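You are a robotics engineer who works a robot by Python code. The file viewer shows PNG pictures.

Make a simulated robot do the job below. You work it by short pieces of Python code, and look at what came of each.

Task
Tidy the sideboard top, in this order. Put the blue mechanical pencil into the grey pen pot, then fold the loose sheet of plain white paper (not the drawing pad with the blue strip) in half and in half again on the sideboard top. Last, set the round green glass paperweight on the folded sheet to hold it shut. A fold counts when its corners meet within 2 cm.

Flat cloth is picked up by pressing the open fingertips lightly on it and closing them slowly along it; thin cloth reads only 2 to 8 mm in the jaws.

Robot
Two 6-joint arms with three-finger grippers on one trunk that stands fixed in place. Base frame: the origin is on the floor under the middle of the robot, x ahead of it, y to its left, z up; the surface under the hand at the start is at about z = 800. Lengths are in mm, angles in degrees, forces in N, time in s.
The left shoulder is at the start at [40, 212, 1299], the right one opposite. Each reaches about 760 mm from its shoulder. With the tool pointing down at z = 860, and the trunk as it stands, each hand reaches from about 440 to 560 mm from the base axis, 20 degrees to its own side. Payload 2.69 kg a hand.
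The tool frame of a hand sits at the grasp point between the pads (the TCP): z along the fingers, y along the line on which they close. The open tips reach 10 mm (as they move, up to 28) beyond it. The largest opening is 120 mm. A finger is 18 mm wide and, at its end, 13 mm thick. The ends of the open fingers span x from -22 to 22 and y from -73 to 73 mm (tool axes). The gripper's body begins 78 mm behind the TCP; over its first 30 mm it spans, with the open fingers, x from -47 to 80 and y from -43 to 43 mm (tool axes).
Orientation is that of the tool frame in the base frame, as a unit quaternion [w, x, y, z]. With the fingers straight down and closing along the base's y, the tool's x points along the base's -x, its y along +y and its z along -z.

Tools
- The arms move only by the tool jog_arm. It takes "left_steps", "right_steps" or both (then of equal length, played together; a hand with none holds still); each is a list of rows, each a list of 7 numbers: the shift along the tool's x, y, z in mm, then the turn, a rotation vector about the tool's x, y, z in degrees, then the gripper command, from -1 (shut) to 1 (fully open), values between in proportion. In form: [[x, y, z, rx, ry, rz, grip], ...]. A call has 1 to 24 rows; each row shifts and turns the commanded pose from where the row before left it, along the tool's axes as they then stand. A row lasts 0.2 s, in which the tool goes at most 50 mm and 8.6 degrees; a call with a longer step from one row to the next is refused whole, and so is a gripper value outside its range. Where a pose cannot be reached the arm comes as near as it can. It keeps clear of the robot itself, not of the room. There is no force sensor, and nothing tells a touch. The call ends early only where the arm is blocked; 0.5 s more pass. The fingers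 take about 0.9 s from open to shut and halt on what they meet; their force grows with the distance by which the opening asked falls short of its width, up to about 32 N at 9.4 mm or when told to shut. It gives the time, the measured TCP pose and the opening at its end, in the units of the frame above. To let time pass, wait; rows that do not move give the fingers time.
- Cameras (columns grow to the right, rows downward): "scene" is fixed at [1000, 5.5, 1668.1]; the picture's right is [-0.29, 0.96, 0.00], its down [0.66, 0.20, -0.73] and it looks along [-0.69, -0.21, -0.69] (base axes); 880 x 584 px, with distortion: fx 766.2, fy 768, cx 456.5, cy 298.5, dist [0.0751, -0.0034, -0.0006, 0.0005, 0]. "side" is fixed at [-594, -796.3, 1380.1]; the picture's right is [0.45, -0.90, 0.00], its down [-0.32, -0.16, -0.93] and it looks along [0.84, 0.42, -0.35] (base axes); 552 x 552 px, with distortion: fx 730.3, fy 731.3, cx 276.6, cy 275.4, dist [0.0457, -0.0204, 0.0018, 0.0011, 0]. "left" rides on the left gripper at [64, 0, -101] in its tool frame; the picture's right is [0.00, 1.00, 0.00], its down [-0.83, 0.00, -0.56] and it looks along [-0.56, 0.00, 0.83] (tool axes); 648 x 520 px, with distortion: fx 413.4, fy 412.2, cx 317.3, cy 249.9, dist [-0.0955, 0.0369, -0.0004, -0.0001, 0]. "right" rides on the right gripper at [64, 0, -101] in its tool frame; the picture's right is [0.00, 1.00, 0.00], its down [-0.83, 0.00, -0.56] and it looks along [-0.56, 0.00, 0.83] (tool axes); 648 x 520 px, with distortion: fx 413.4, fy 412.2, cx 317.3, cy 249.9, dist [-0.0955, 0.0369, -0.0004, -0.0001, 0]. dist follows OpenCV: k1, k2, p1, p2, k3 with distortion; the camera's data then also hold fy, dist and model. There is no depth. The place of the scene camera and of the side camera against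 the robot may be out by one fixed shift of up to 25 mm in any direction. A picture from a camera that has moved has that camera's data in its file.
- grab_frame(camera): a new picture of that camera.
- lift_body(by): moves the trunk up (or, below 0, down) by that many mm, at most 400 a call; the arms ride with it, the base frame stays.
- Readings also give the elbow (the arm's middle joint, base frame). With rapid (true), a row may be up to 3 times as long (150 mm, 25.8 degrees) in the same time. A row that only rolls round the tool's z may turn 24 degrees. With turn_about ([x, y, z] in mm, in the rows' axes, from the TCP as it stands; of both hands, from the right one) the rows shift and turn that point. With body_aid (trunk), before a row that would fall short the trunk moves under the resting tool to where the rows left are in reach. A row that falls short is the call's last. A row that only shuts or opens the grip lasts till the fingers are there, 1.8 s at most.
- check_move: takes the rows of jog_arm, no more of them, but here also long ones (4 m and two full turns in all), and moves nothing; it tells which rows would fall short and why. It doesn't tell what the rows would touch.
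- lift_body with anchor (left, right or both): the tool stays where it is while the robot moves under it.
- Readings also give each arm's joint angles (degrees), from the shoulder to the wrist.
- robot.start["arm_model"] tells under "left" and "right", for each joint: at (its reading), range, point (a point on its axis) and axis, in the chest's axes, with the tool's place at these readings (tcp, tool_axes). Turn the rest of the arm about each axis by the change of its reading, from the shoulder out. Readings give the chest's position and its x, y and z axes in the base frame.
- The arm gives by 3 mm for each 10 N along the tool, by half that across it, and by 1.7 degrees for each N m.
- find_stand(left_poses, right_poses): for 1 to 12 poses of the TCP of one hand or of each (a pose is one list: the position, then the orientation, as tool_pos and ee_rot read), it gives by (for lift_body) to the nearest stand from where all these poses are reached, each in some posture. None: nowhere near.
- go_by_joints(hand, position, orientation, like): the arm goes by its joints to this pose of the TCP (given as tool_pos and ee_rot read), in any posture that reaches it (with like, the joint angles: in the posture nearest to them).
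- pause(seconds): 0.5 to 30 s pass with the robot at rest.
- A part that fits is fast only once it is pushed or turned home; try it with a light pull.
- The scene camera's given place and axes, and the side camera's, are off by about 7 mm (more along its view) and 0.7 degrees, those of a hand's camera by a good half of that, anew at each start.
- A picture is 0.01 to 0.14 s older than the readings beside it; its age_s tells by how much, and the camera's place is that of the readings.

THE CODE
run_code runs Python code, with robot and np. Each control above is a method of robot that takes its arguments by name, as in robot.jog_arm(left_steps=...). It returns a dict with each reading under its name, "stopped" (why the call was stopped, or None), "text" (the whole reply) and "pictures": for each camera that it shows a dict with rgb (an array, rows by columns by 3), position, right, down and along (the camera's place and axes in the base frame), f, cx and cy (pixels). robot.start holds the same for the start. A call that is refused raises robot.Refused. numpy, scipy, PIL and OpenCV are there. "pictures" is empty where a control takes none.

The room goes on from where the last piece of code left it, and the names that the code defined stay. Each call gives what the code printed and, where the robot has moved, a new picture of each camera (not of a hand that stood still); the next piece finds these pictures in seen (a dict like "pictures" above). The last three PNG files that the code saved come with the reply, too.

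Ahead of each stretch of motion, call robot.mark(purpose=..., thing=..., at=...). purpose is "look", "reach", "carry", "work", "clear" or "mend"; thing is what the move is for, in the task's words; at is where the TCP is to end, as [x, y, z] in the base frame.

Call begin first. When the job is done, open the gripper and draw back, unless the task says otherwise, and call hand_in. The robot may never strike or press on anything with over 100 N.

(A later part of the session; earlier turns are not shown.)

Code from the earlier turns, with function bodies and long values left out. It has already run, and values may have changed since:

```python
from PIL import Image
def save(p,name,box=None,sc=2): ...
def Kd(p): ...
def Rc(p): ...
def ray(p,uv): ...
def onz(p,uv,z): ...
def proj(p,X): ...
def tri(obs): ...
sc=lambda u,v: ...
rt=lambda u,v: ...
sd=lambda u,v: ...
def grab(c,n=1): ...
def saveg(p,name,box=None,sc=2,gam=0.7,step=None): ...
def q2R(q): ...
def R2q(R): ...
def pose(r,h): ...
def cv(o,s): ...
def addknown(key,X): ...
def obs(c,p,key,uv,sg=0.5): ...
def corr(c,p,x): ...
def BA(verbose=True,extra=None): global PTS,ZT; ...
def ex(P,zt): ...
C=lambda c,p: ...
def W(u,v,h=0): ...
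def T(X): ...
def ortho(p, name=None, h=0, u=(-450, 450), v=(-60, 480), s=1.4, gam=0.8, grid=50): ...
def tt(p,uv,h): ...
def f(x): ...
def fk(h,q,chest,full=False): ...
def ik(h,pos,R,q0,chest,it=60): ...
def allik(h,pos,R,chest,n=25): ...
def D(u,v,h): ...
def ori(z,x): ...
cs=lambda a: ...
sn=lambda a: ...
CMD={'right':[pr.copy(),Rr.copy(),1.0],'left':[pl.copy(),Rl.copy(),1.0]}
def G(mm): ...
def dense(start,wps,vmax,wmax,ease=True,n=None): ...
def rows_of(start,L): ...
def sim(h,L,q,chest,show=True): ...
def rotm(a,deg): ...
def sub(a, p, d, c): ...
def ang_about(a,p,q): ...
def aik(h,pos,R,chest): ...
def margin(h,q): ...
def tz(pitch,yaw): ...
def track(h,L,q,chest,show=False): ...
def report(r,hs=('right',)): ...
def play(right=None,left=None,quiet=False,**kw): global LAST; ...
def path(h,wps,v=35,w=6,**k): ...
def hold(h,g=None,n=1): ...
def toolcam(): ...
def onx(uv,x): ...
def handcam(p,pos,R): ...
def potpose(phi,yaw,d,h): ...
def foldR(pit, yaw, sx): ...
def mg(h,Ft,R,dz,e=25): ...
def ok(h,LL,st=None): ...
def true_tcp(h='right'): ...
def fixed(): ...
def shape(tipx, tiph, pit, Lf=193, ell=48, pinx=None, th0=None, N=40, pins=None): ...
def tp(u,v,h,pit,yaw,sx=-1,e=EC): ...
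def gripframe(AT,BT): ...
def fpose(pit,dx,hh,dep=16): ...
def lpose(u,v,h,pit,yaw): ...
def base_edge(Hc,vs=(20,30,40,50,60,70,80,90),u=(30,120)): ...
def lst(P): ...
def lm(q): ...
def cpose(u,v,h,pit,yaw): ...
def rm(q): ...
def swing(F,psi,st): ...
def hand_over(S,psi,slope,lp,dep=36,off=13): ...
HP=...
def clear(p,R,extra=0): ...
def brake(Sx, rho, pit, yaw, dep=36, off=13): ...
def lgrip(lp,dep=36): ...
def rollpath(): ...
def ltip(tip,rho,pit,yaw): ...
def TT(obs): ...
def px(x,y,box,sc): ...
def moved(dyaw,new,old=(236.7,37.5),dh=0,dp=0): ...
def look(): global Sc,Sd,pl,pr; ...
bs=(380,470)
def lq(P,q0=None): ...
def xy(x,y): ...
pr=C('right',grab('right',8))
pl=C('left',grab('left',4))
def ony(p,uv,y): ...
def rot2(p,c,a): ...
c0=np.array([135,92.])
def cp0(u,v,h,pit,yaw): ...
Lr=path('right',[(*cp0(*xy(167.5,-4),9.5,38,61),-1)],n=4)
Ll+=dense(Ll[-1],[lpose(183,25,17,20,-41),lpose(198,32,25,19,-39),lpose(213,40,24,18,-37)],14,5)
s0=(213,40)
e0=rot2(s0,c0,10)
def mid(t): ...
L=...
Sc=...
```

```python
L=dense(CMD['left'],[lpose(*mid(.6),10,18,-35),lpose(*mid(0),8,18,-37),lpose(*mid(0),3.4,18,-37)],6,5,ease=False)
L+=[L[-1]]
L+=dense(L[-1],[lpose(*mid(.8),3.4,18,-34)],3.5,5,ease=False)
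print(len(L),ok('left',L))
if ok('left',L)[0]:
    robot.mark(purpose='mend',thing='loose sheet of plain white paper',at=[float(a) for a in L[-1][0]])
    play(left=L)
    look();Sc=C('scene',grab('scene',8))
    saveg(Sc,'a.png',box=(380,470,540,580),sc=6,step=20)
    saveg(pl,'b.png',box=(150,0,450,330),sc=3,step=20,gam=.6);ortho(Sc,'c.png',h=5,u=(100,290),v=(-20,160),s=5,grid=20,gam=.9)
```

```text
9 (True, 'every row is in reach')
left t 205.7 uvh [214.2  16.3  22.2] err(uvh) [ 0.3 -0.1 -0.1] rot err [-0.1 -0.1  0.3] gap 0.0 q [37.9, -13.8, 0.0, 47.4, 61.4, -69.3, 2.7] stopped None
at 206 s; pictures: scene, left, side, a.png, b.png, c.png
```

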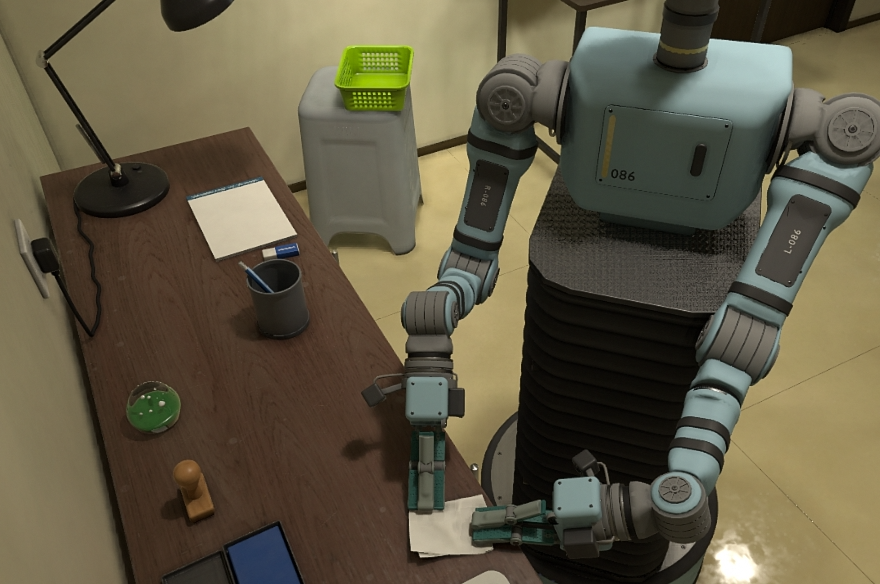

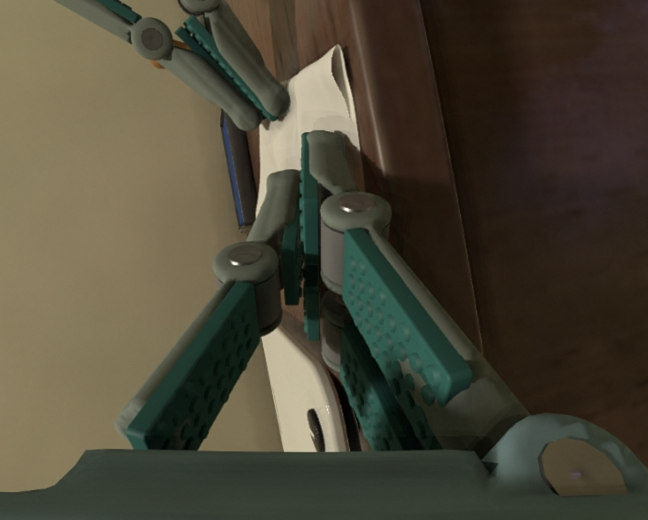

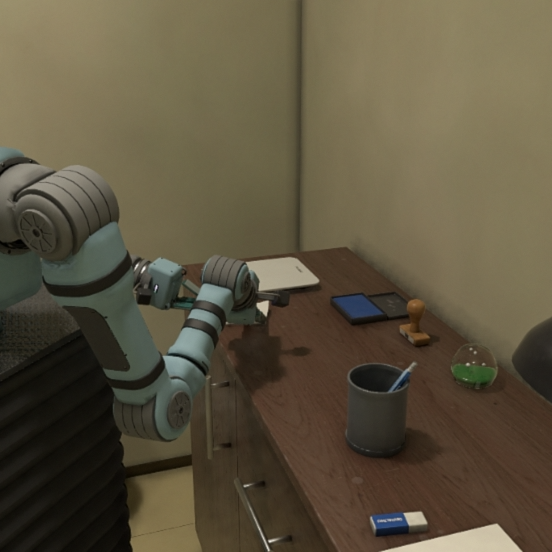

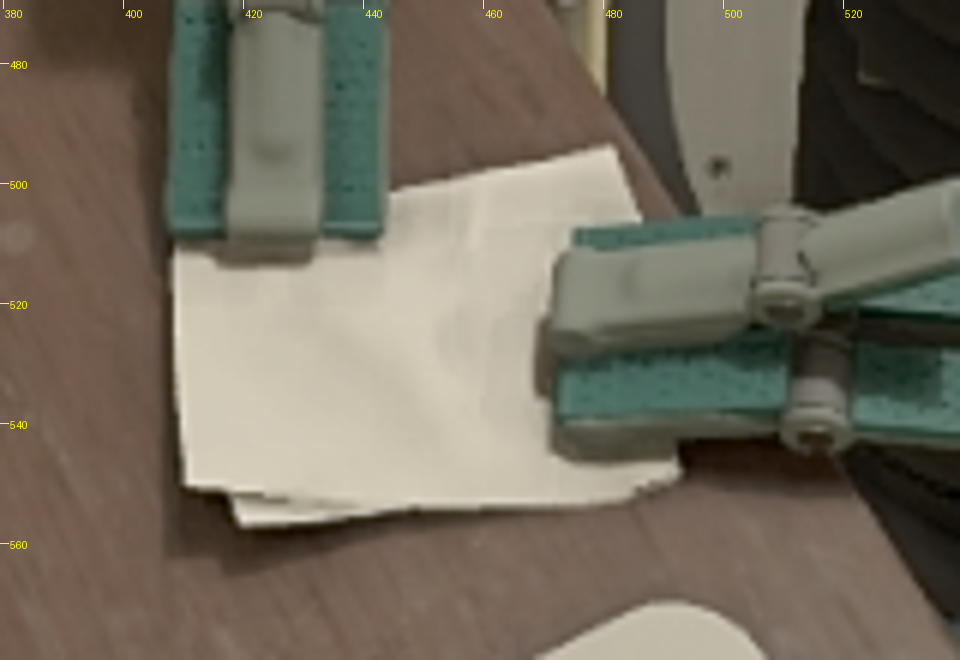

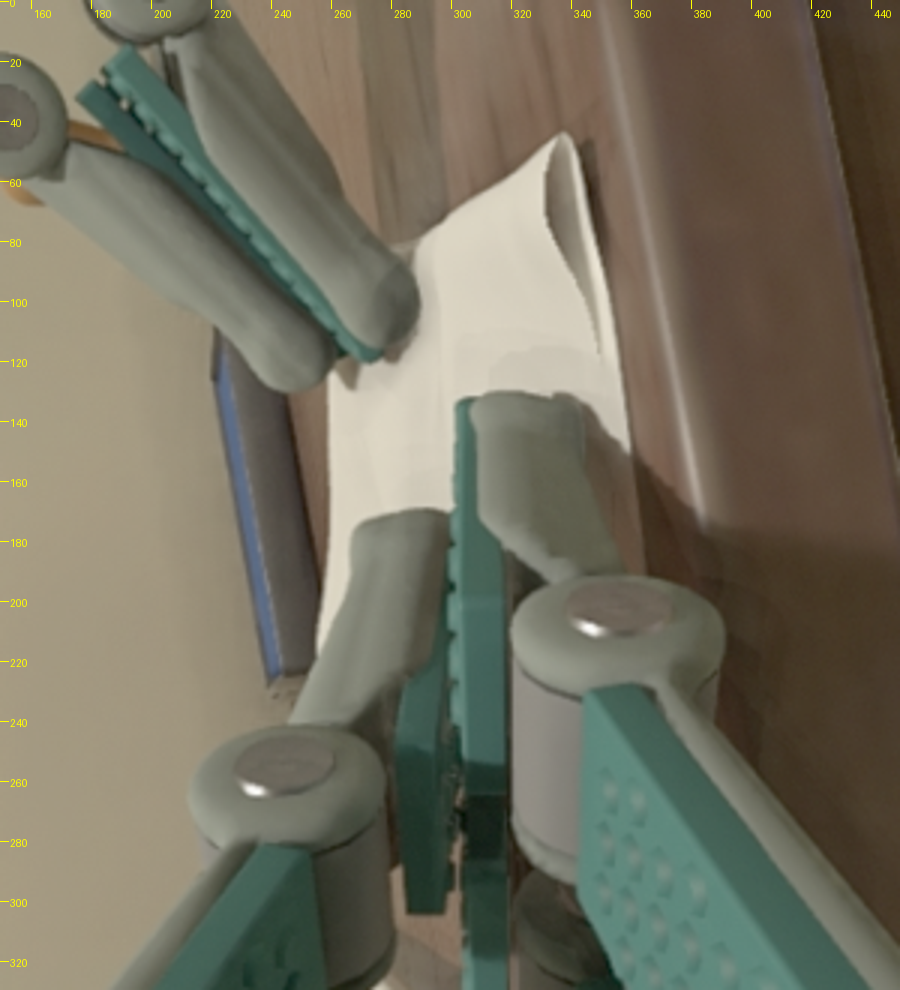

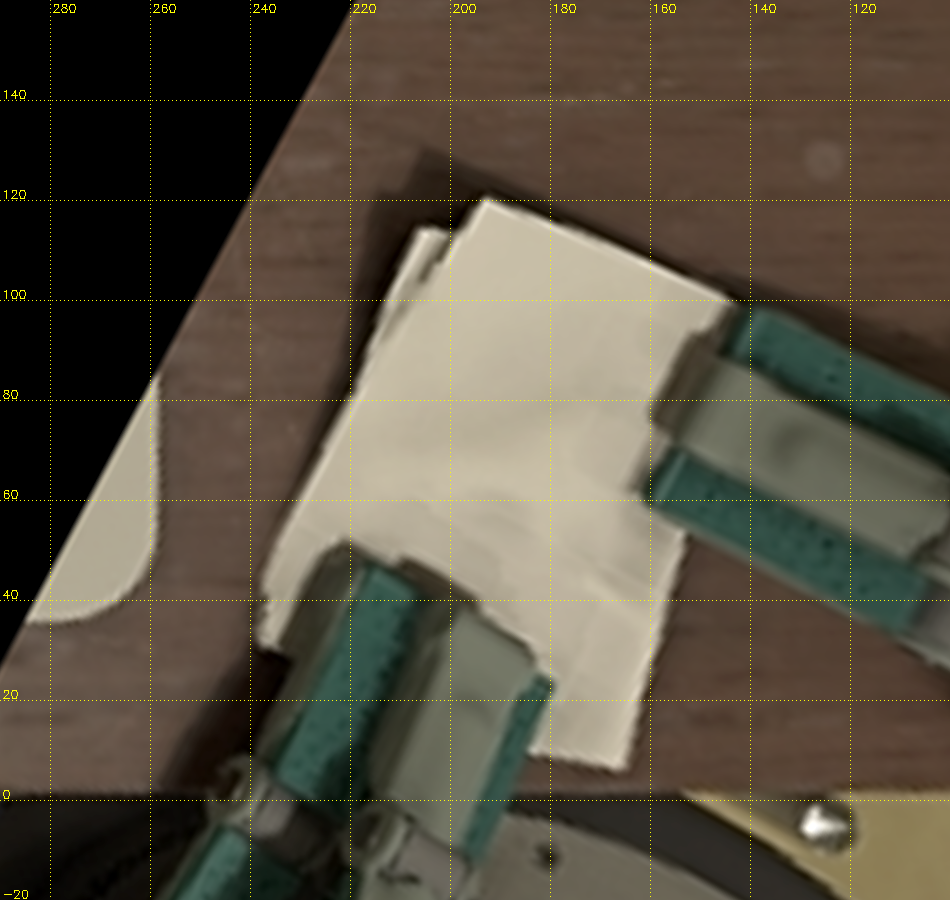

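```python
print(HP[HP[:,2]>10])
bB=np.array([-22,13,21.])
def lw(u,v,h,rho,pit,yaw):
    R=brake(W(0,0,0),rho,pit,yaw)[1];return (W(u,v,h)-R@bB,R)
for rho in (35,28):
  for pit in (18,24):
    for yaw in (-26,-29,-32):
        P=lw(238,48,.5,rho,pit,yaw);Q=lw(238,48,3,0,pit,yaw)
        L=path('left',[lw(230,45,12,15,pit,yaw-2),P,Q],v=12);o=ok('left',L)
        print(rho,pit,yaw,T(P[0]),lq(P),lq(Q),round(clear(*P),1),o[0],o[1][27:110] if not o[0] else '')
for pit in (25,35):
  for yaw in (66,72):
    L=path('right',[cp0(140,70,25,35,64),cp0(154,22,22,pit,yaw),cp0(154,22,0.5,pit,yaw),cp0(175,29,.5,pit,yaw-6)]);o=ok('right',L);print(pit,yaw,o[0],o[1][27:110] if not o[0] else '')
```

```text
[[-23.  14.  23.]
 [ 23.  14.  23.]
 [-10. -14.  23.]
 [ 10. -14.  23.]]
35 18 -26 [234.1  31.9  29.1] [ 36.8 -14.5   0.   51.1  58.8 -63.1  43. ] [ 33.5 -15.    0.   54.9  57.7 -63.8   8.5] -1.4 False  row 4 (row 4: the arm would meet the robot's body; short by 4.0 mm and 5.0 degrees
35 18 -29 [235.   31.7  29.1] [ 40.1 -13.5   0.   45.3  61.6 -64.7  39.4] [ 36.6 -13.9   0.   49.9  60.3 -65.6   5.4] -1.4 True 
35 18 -32 [235.8  31.6  29.1] [ 44.2 -12.6   0.   37.8  64.4 -66.   35. ] [ 40.1 -12.9   0.   43.7  62.8 -67.2   1.7] -1.4 True 
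35 24 -26 [232.8  34.6  30.3] [ 37.8 -16.2   0.   54.1  49.2 -65.6  50.3] [ 34.4 -16.6   0.   58.3  48.1 -66.7  15.7] -1.6 False  row 3, 4 (row 3: the arm would meet the robot's body; short by 4.0 mm and 6.0 degr
35 24 -29 [233.5  34.4  30.3] [ 40.8 -15.1   0.   48.9  52.  -66.9  46.8] [ 37.2 -15.5   0.   53.8  50.8 -68.1  12.7] -1.6 True 
35 24 -32 [234.2  34.2  30.3] [ 44.3 -14.2   0.   42.7  54.8 -67.8  42.9] [ 40.2 -14.5   0.   48.5  53.3 -69.4   9.3] -1.6 True 
28 18 -26 [231.8  30.3  27.7] [ 36.  -14.6   0.   52.1  58.5 -63.3  36.3] [ 33.5 -15.    0.   54.9  57.7 -63.8   8.5] -1.4 False  row 4 (row 4: the arm would meet the robot's body; short by 4.0 mm and 5.0 degrees
28 18 -29 [232.8  30.   27.7] [ 39.3 -13.6   0.   46.5  61.2 -64.9  32.8] [ 36.6 -13.9   0.   49.9  60.3 -65.6   5.4] -1.4 True 
28 18 -32 [233.7  29.7  27.7] [ 43.2 -12.7   0.   39.4  63.9 -66.3  28.6] [ 40.1 -12.9   0.   43.7  62.8 -67.2   1.7] -1.4 True 
28 24 -26 [230.5  32.9  29. ] [ 37.  -16.3   0.   55.1  48.9 -65.9  43.4] [ 34.4 -16.6   0.   58.3  48.1 -66.7  15.7] -1.5 False  row 3, 4 (row 3: the arm would meet the robot's body; short by 4.0 mm and 6.0 degr
28 24 -29 [231.3  32.5  29. ] [ 39.9 -15.3   0.   50.1  51.6 -67.2  40.1] [ 37.2 -15.5   0.   53.8  50.8 -68.1  12.7] -1.5 True 
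28 24 -32 [232.2  32.2  29. ] [ 43.3 -14.3   0.   44.2  54.3 -68.2  36.3] [ 40.2 -14.5   0.   48.5  53.3 -69.4   9.3] -1.5 True 
25 66 True 
25 72 True 
35 66 True 
35 72 True
at 206 s; pictures: scene, side
```

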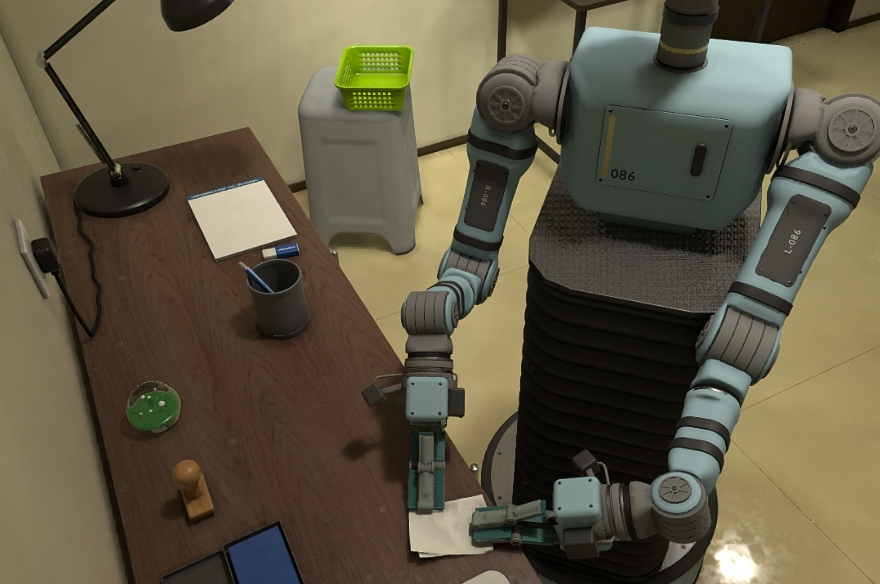

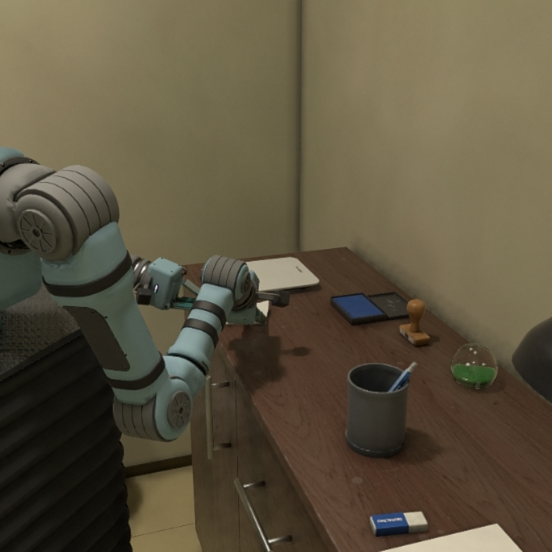

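```python
L=path('left',[lw(225,44.5,10,6,18,-33),lw(237,48,11,26,19,-31),lw(239,48.5,6,35,19,-30),lw(239,48.5,0.5,35,19,-30)],v=7,w=7)
print(len(L),ok('left',L))
if ok('left',L)[0]:
    robot.mark(purpose='mend',thing='loose sheet of plain white paper',at=[float(a) for a in L[-1][0]])
    play(left=L)
    look();Sc=C('scene',grab('scene',8))
    saveg(Sc,'a.png',box=(380,470,540,580),sc=6,step=20)
    saveg(pl,'b.png',box=(150,0,480,360),sc=2.8,step=20,gam=.6);ortho(Sc,'c.png',h=3,u=(100,290),v=(-20,160),s=5,grid=20,gam=.9)
```

```text
8 (True, 'every row is in reach')
left t 207.5 uvh [235.4  31.3  30.6] err(uvh) [-0.6 -1.3  1.2] rot err [-0.1  0.   0.3] gap 0.0 q [41.6, -13.5, 0.0, 43.7, 60.8, -65.1, 39.5] stopped None
at 208 s; pictures: scene, left, side, a.png, b.png, c.png
```

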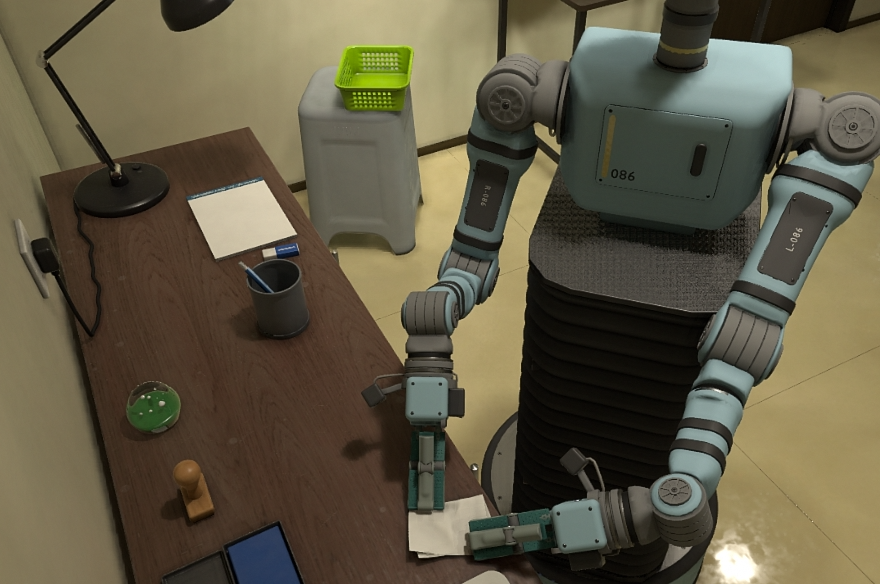

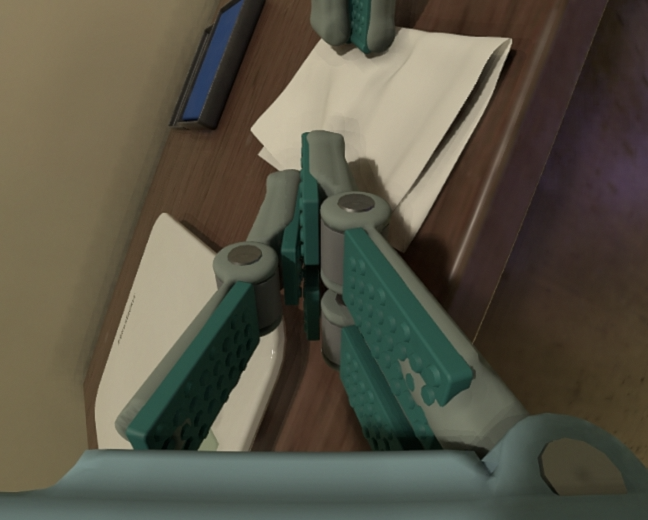

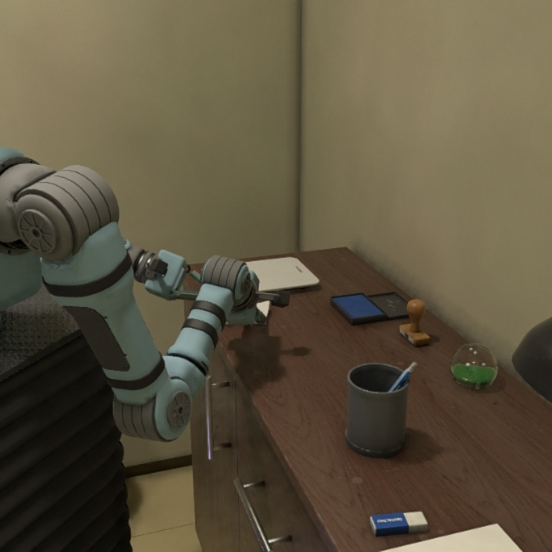

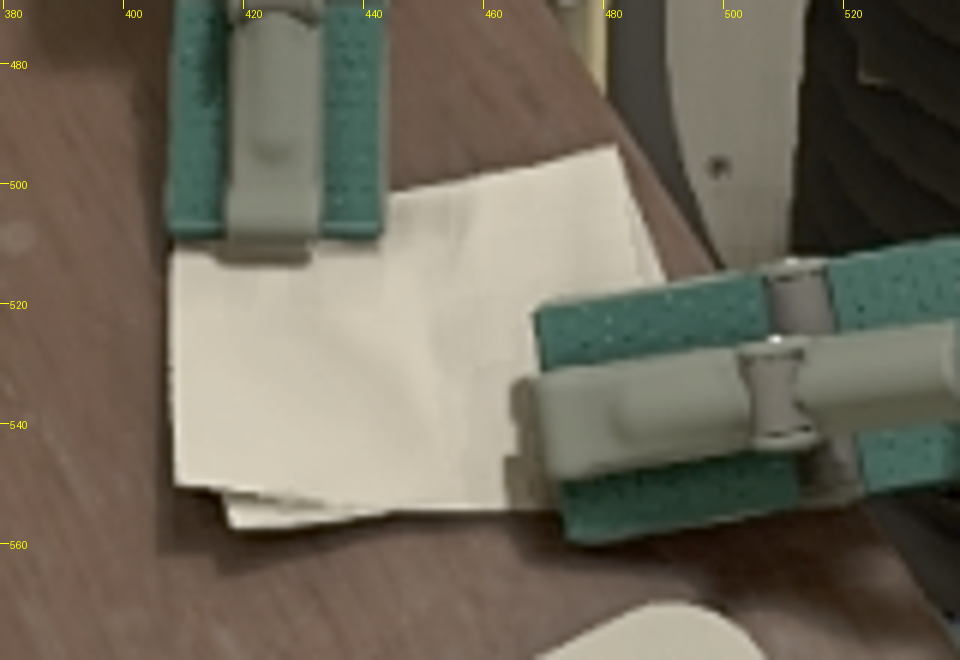

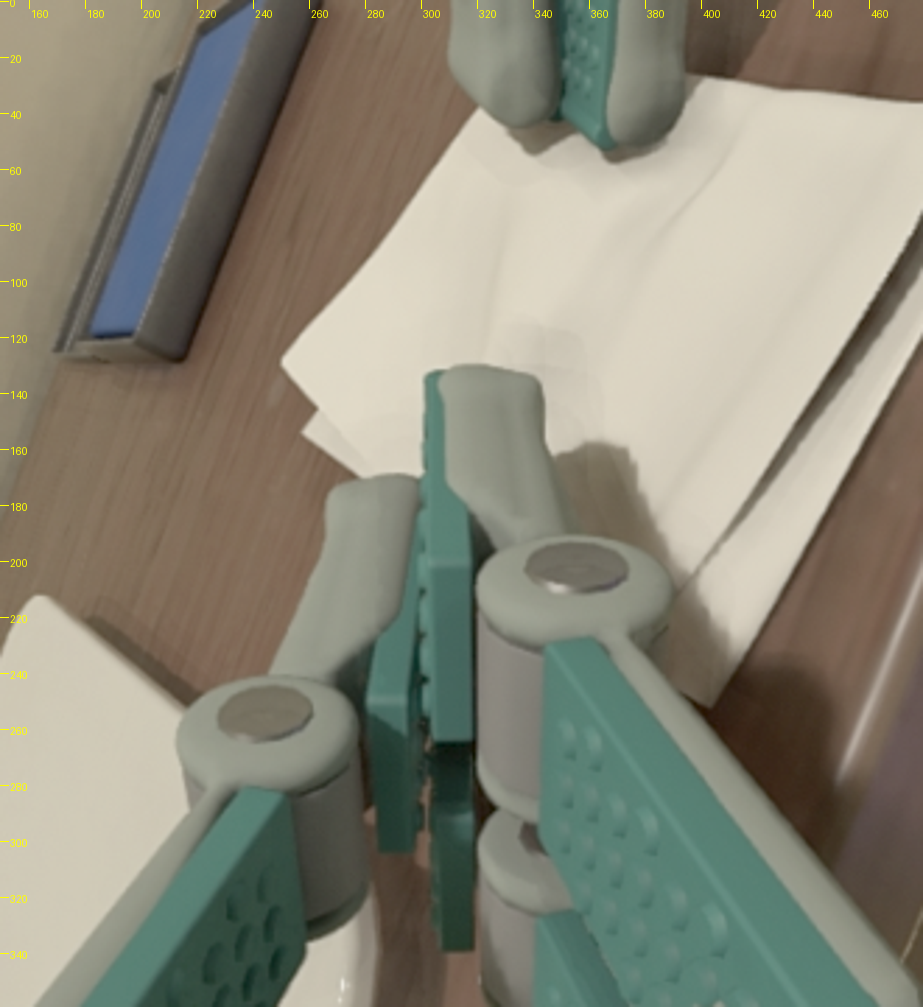

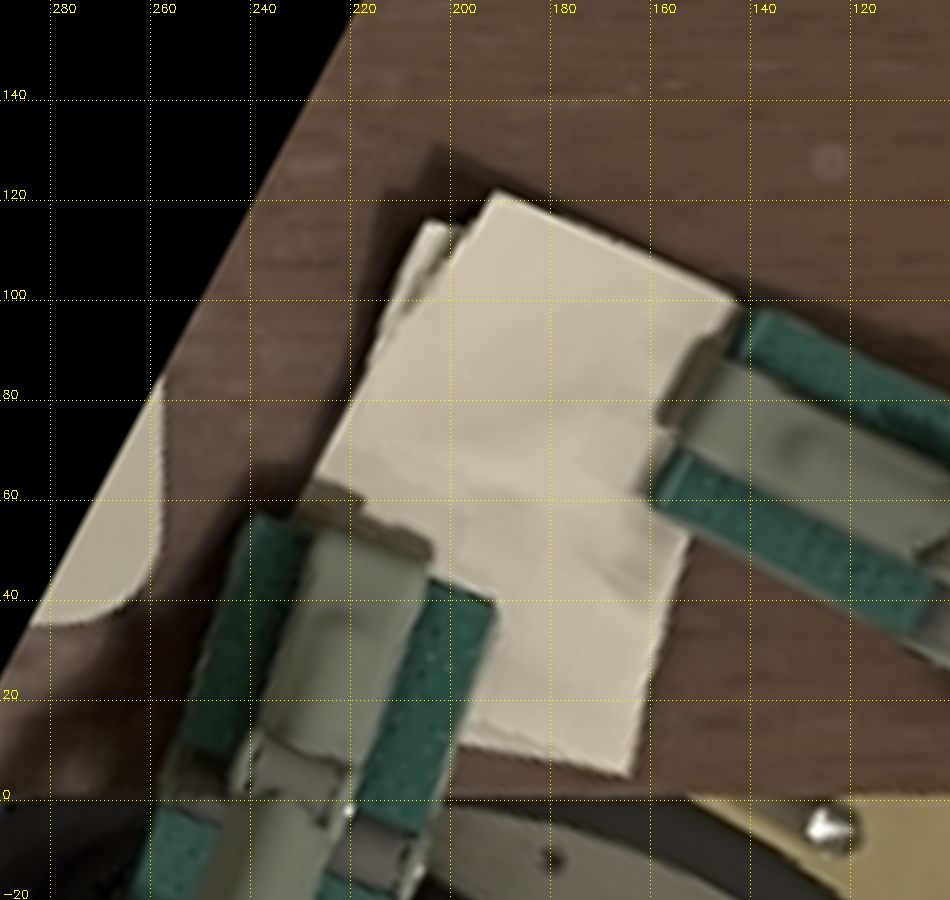

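```python
c1=np.array([137,99.]);b0=(151,20)
def bk(a,h=.8,pit=28): return cp0(*rot2(b0,c1,-a),h,pit,74-a*.85)
L=path('right',[cp0(147,74,20,37,63),cp0(146,45,22,32,69),cp0(150,22,14,28,74),bk(0)],v=14)
L+=dense(L[-1],[bk(9)],3.5,5,ease=False)
print(len(L),ok('right',L),clear(*L[-1][:2]))
if ok('right',L)[0]:
    robot.mark(purpose='mend',thing='loose sheet of plain white paper',at=[float(a) for a in L[-1][0]])
    play(right=L)
    look();Sc=C('scene',grab('scene',8))
    saveg(Sc,'a.png',box=(380,470,540,580),sc=6,step=20)
    saveg(pl,'b.png',box=(220,0,560,300),sc=3,step=20,gam=.7);saveg(pr,'c.png',box=(150,0,470,380),sc=2.6,step=20,gam=.6)
```

```text
12 (True, 'every row is in reach') -4.981676135296993
right t 210.2 uvh [147.9  15.5  24. ] err(uvh) [-3.2 -2.4  5.8] rot err [-0.1 -0.1  0.3] gap 0.1 q [-2.0, 3.6, 0.0, 118.0, 24.8, -57.3, -111.3] stopped None
at 210 s; pictures: scene, right, side, a.png, b.png, c.png
```

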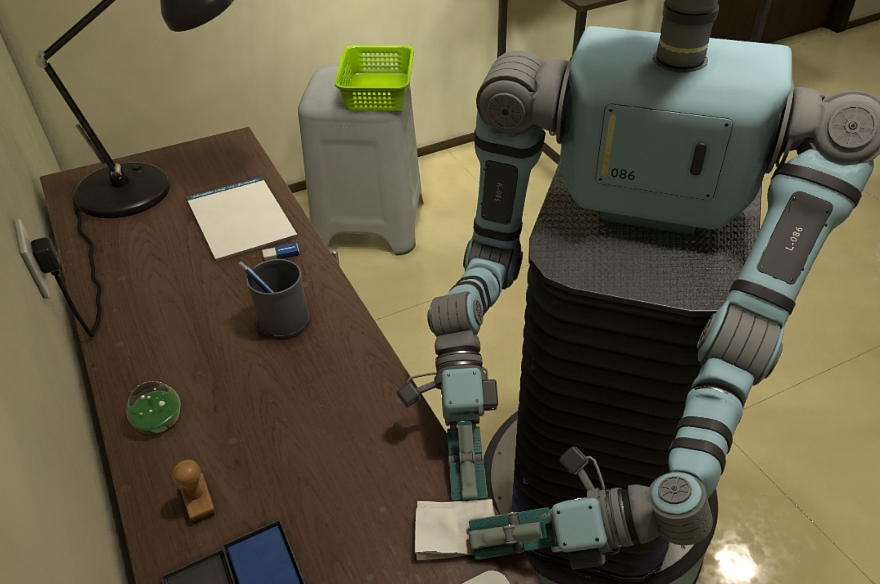

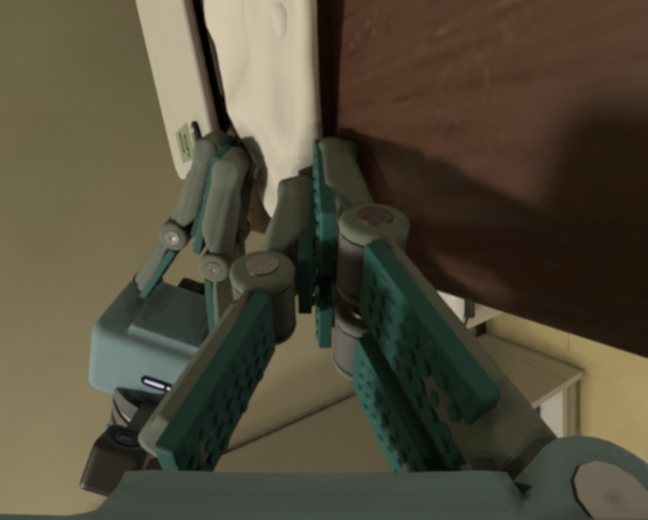

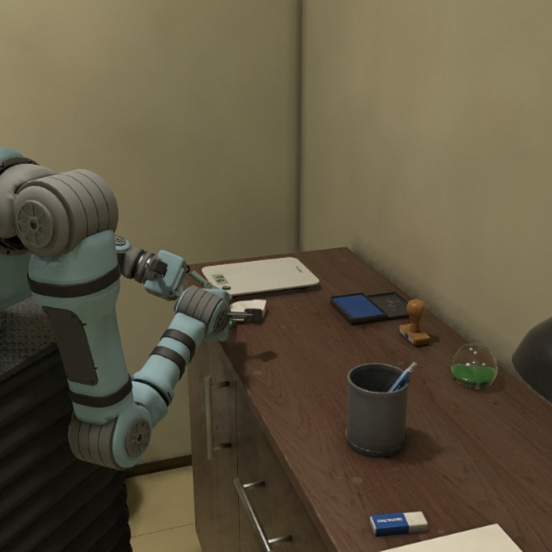

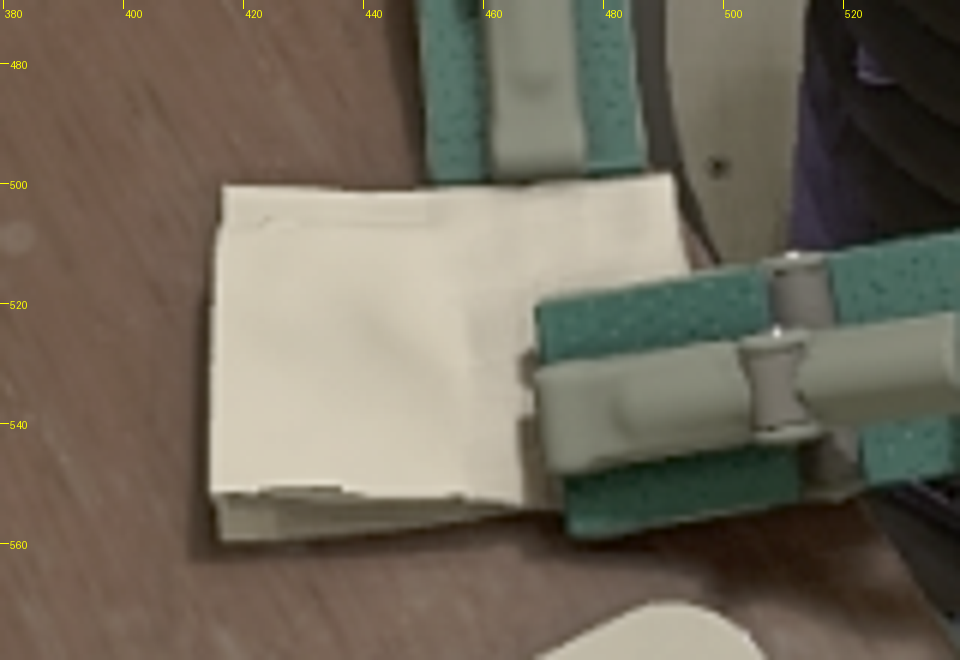

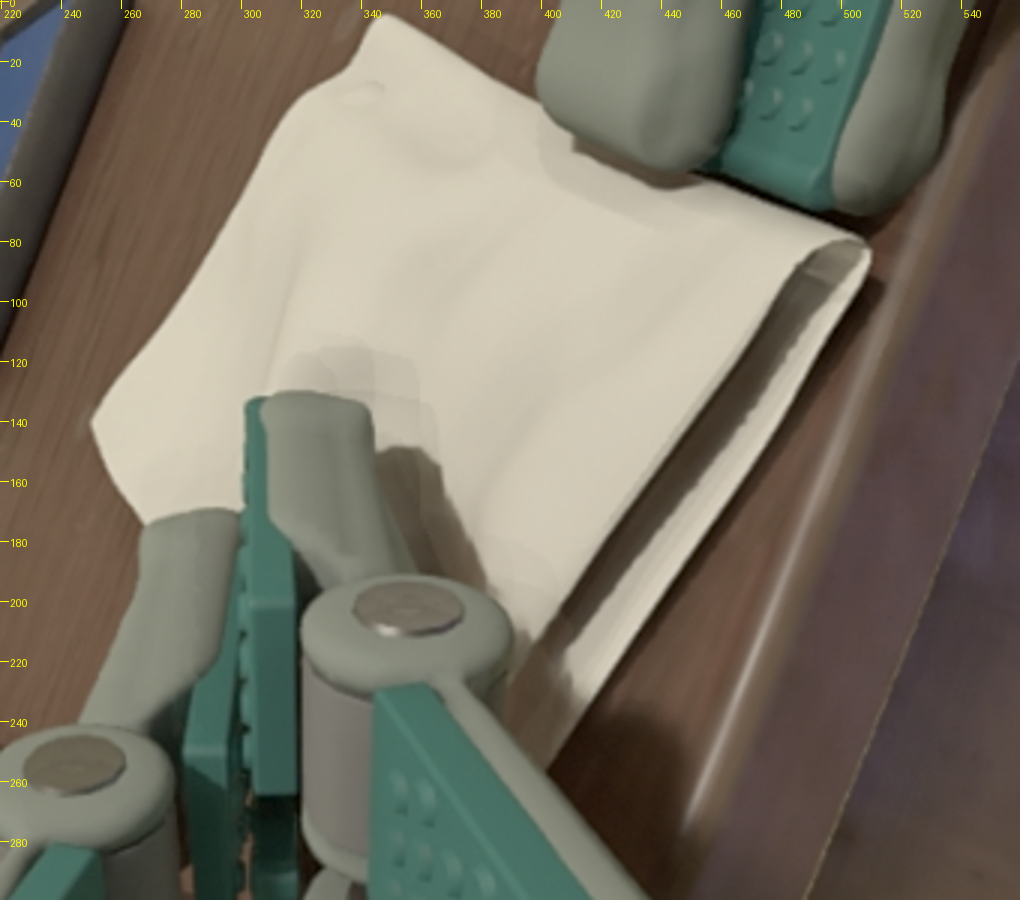

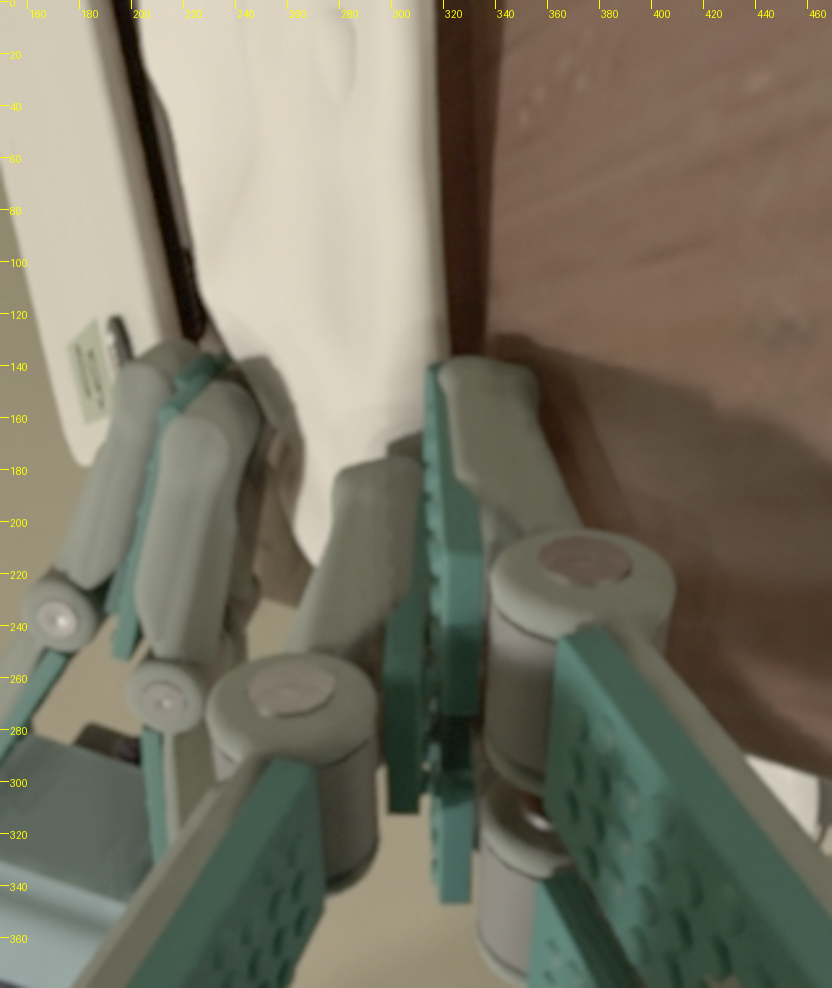

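```python
bl=(220,0)
print('crease spine',TT([(Sc,px(672,173,bs,6)),(pl,px(868,243,bl,3))]))
print('crease open',TT([(Sc,px(223,185,bs,6)),(pl,px(380,13,bl,3))]))
print('flap open',TT([(Sc,px(210,493,bs,6)),(pl,px(91,422,bl,3))]))
print('base open',tt(Sc,px(219,541,bs,6),3),tt(Sc,px(219,541,bs,6),7))
print('base spine edge',tt(pl,px(550,770,bl,3),2),tt(pl,px(700,530,bl,3),2),tt(pl,px(872,260,bl,3),2))
print('flap spine edge',[tt(pl,px(555,610,bl,3),h) for h in (6,12)],[tt(pl,px(790,275,bl,3),h) for h in (6,12)])
print('flap free edge',tt(Sc,px(520,503,bs,6),8),'base',tt(Sc,px(500,514,bs,6),3))
ortho(Sc,'a.png',h=4,u=(100,290),v=(-20,160),s=5,grid=20,gam=.9)
ortho(pl,'b.png',h=3,u=(130,260),v=(-20,130),s=6,grid=20,gam=.8)
saveg(pl,'c.png',box=(440,50,540,150),sc=8,step=10,gam=.9)
```

```text
crease spine (array([178.2,  -0.7,   9. ]), [1.0, 1.0])
crease open (array([140.1,  86.5,  16.1]), [0.9, 0.9])
flap open (array([204.3, 120.1,  21.1]), [0.9, 0.9])
base open [206.  119.4   3. ] [208.1 120.1   7. ]
base spine edge [228.9  18.8   2. ] [202.1  11.9   2. ] [174.6   4.3   2. ]
flap spine edge [array([213.6,  22.4,   6. ]), array([214.6,  16.1,  12. ])] [array([178. ,   9.3,   6. ]), array([181.4,   3.9,  12. ])]
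flap free edge [229.8  63.6   8. ] base [227.5  66.9   3. ]
at 210 s; pictures: a.png, b.png, c.png
```

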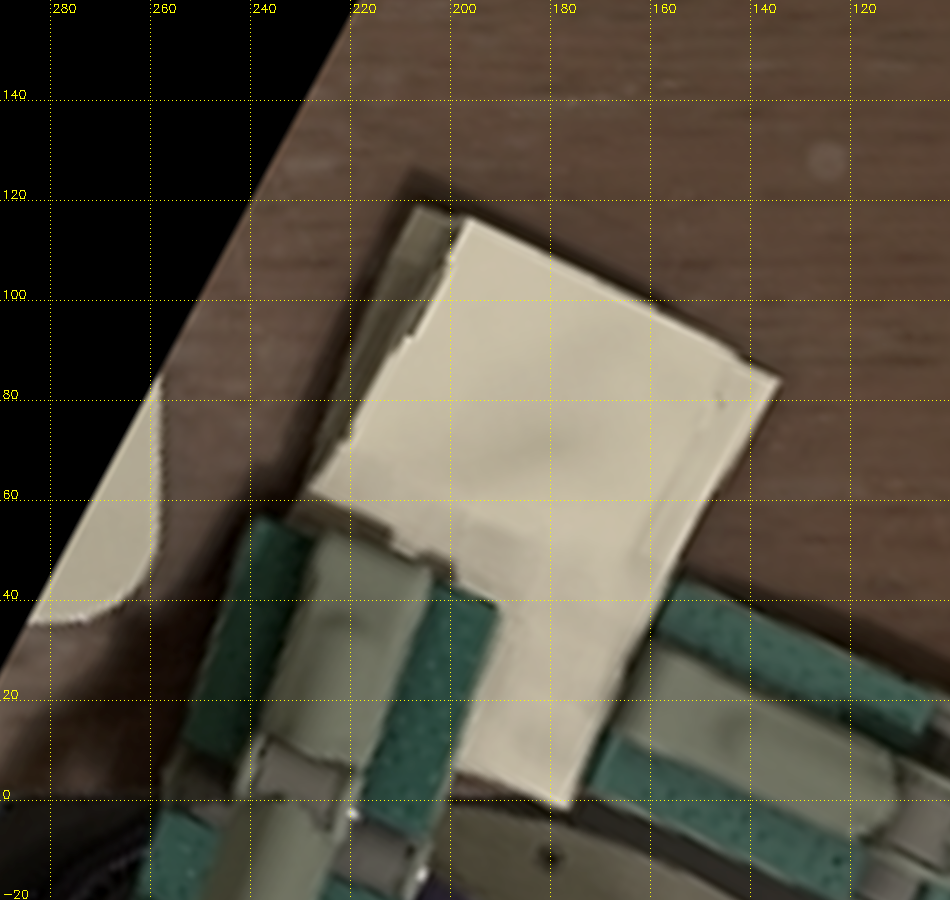

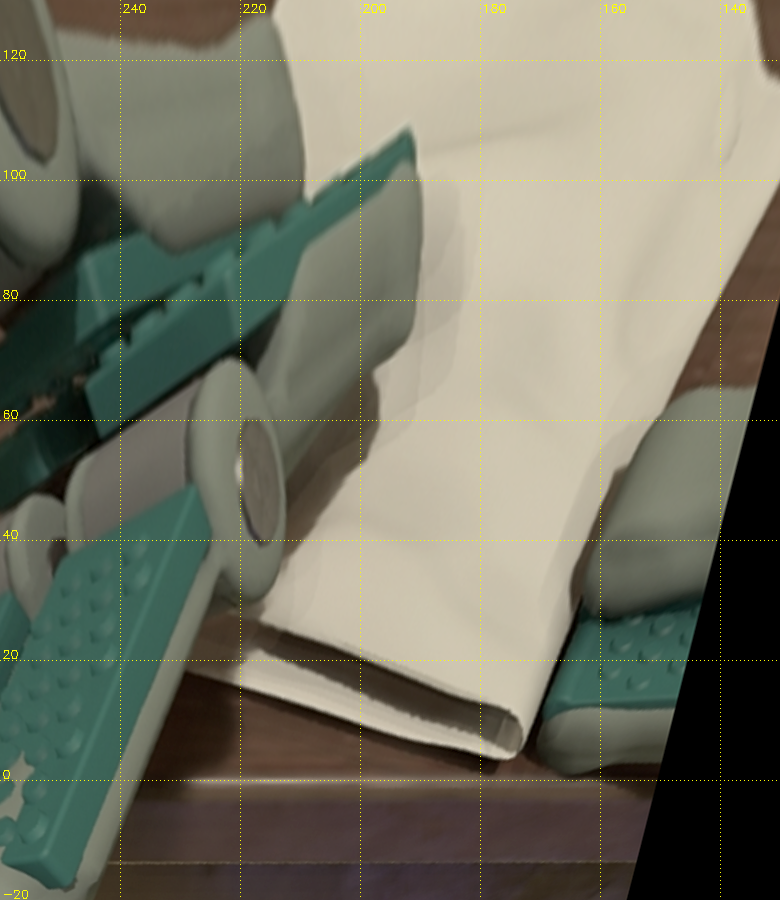

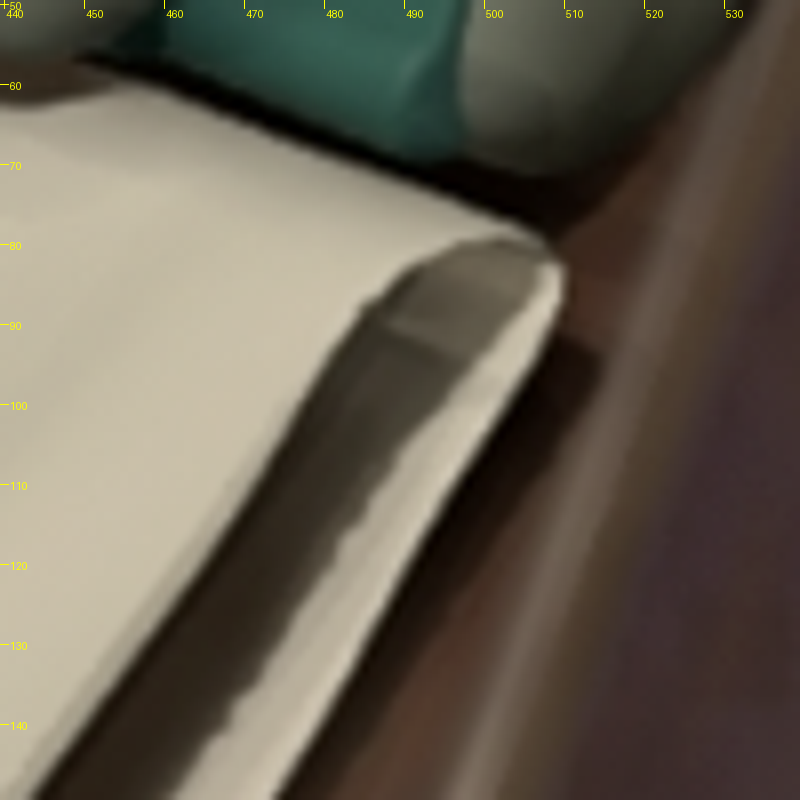

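```python
pr=C('right',grab('right',10))
from PIL import ImageDraw
box=(190,100,310,260);sc=6.5
saveg(pr,'a.png',box=box,sc=sc,step=10,gam=.5)
im=Image.open('a.png');d=ImageDraw.Draw(im)
for nm,P_ in dict(base=(245,22,3),flap=(246.5,27,7),B=(239,48.5,1),far=(255,33,3),e=(229,19,3)).items():
    q=np.ravel(proj(pr,W(*P_)));X=(q[0]-box[0]+.5)*sc;Y=(q[1]-box[1]+.5)*sc;d.ellipse([X-3,Y-3,X+3,Y+3],outline=(255,0,0));d.text((X+5,Y),nm,fill=(255,0,0))
im.save('b.png')
box=(455,525,515,570);sc=14
saveg(Sc,'c.png',box=box,sc=sc,step=10,gam=.5)
im=Image.open('c.png');d=ImageDraw.Draw(im)
for nm,P_ in dict(base=(245,22,3),flap=(246.5,27,7),B=(239,48.5,1),far=(255,33,3),e=(229,19,3)).items():
    q=np.ravel(proj(Sc,W(*P_)));X=(q[0]-box[0]+.5)*sc;Y=(q[1]-box[1]+.5)*sc;d.ellipse([X-3,Y-3,X+3,Y+3],outline=(255,0,0));d.text((X+5,Y),nm,fill=(255,0,0))
im.save('c.png')
```

```text
at 210 s; pictures: a.png, b.png, c.png
```

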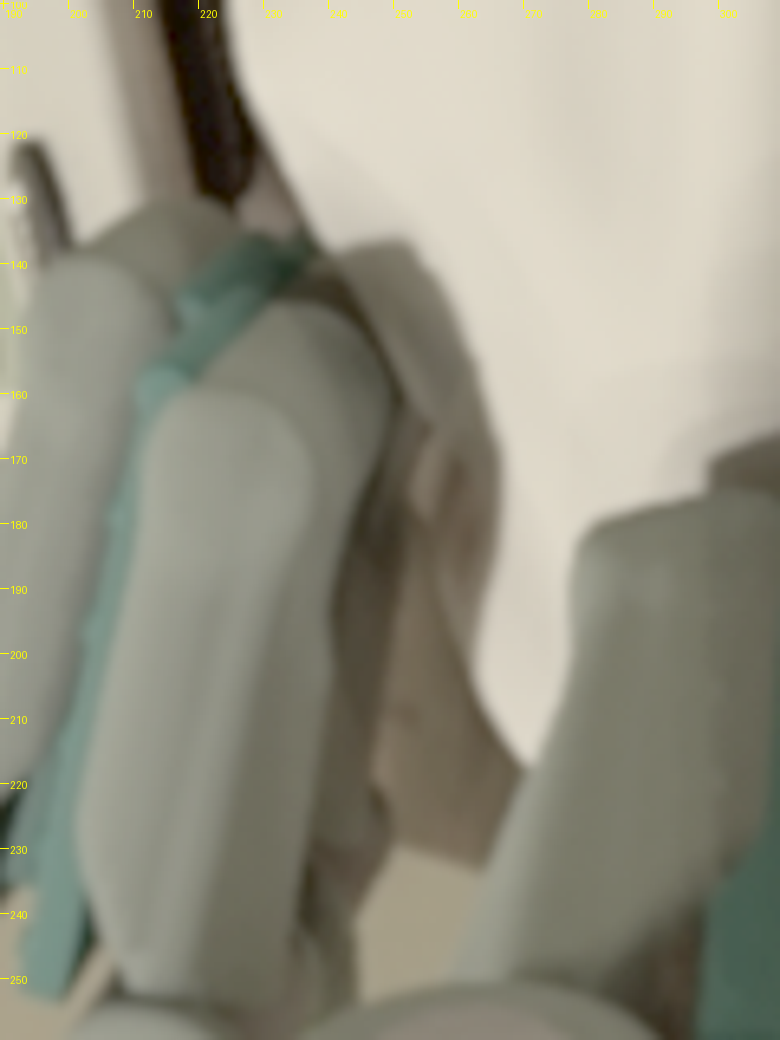

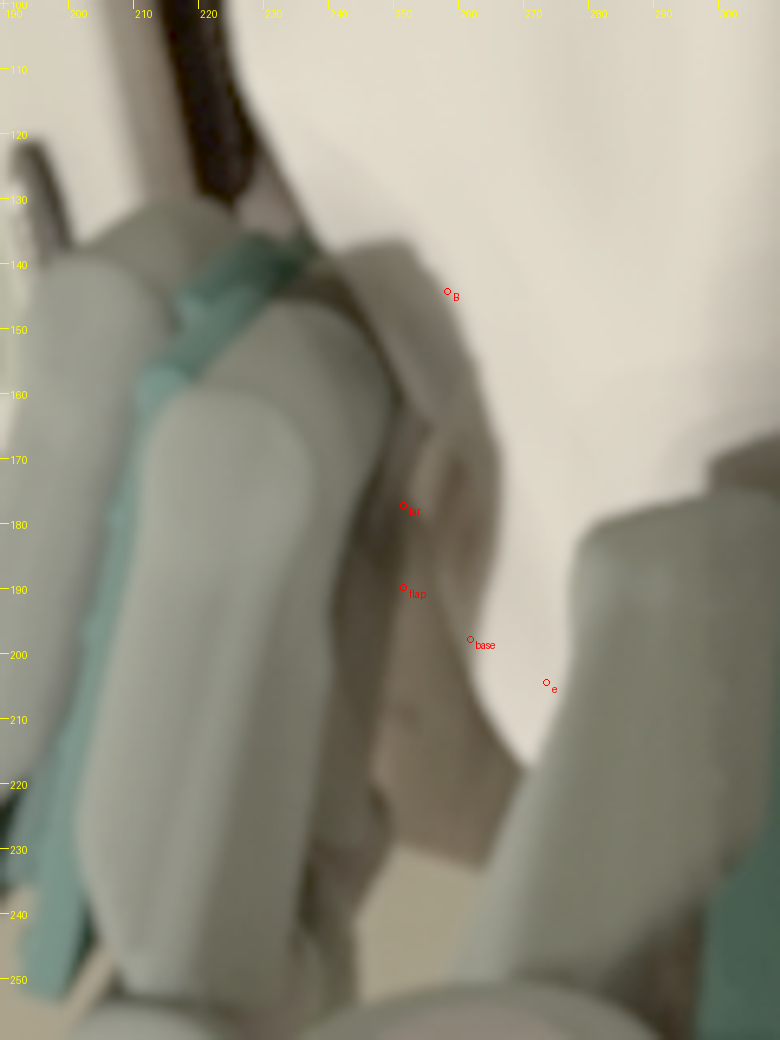

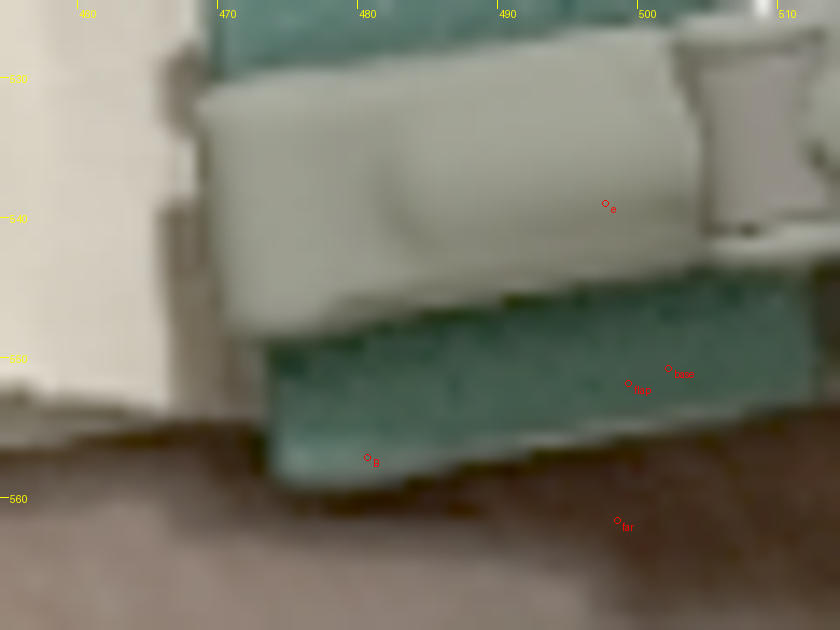

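```python
L=path('right',[bk(9.3,5.8),bk(12.5,6)],n=4)
print(ok('right',L),clear(*L[-1][:2]))
robot.mark(purpose='mend',thing='loose sheet of plain white paper',at=[float(a) for a in L[-1][0]])
play(right=L)
look();Sc=C('scene',grab('scene',8));pr=C('right',grab('right',8))
saveg(Sc,'a.png',box=(380,470,540,580),sc=6,step=20)
saveg(pl,'b.png',box=(220,0,560,300),sc=3,step=20,gam=.7);saveg(pr,'c.png',box=(190,40,350,260),sc=4.5,step=20,gam=.55)
```

```text
(True, 'every row is in reach') 0.2183238647030521
right t 211.3 uvh [153.9  17.6  24.2] err(uvh) [-2.  -1.3  0.8] rot err [-0.1  0.2  0.4] gap 0.1 q [-1.6, -0.1, 0.0, 118.2, 19.4, -57.9, -109.8] stopped None
at 211 s; pictures: scene, right, side, a.png, b.png, c.png
```

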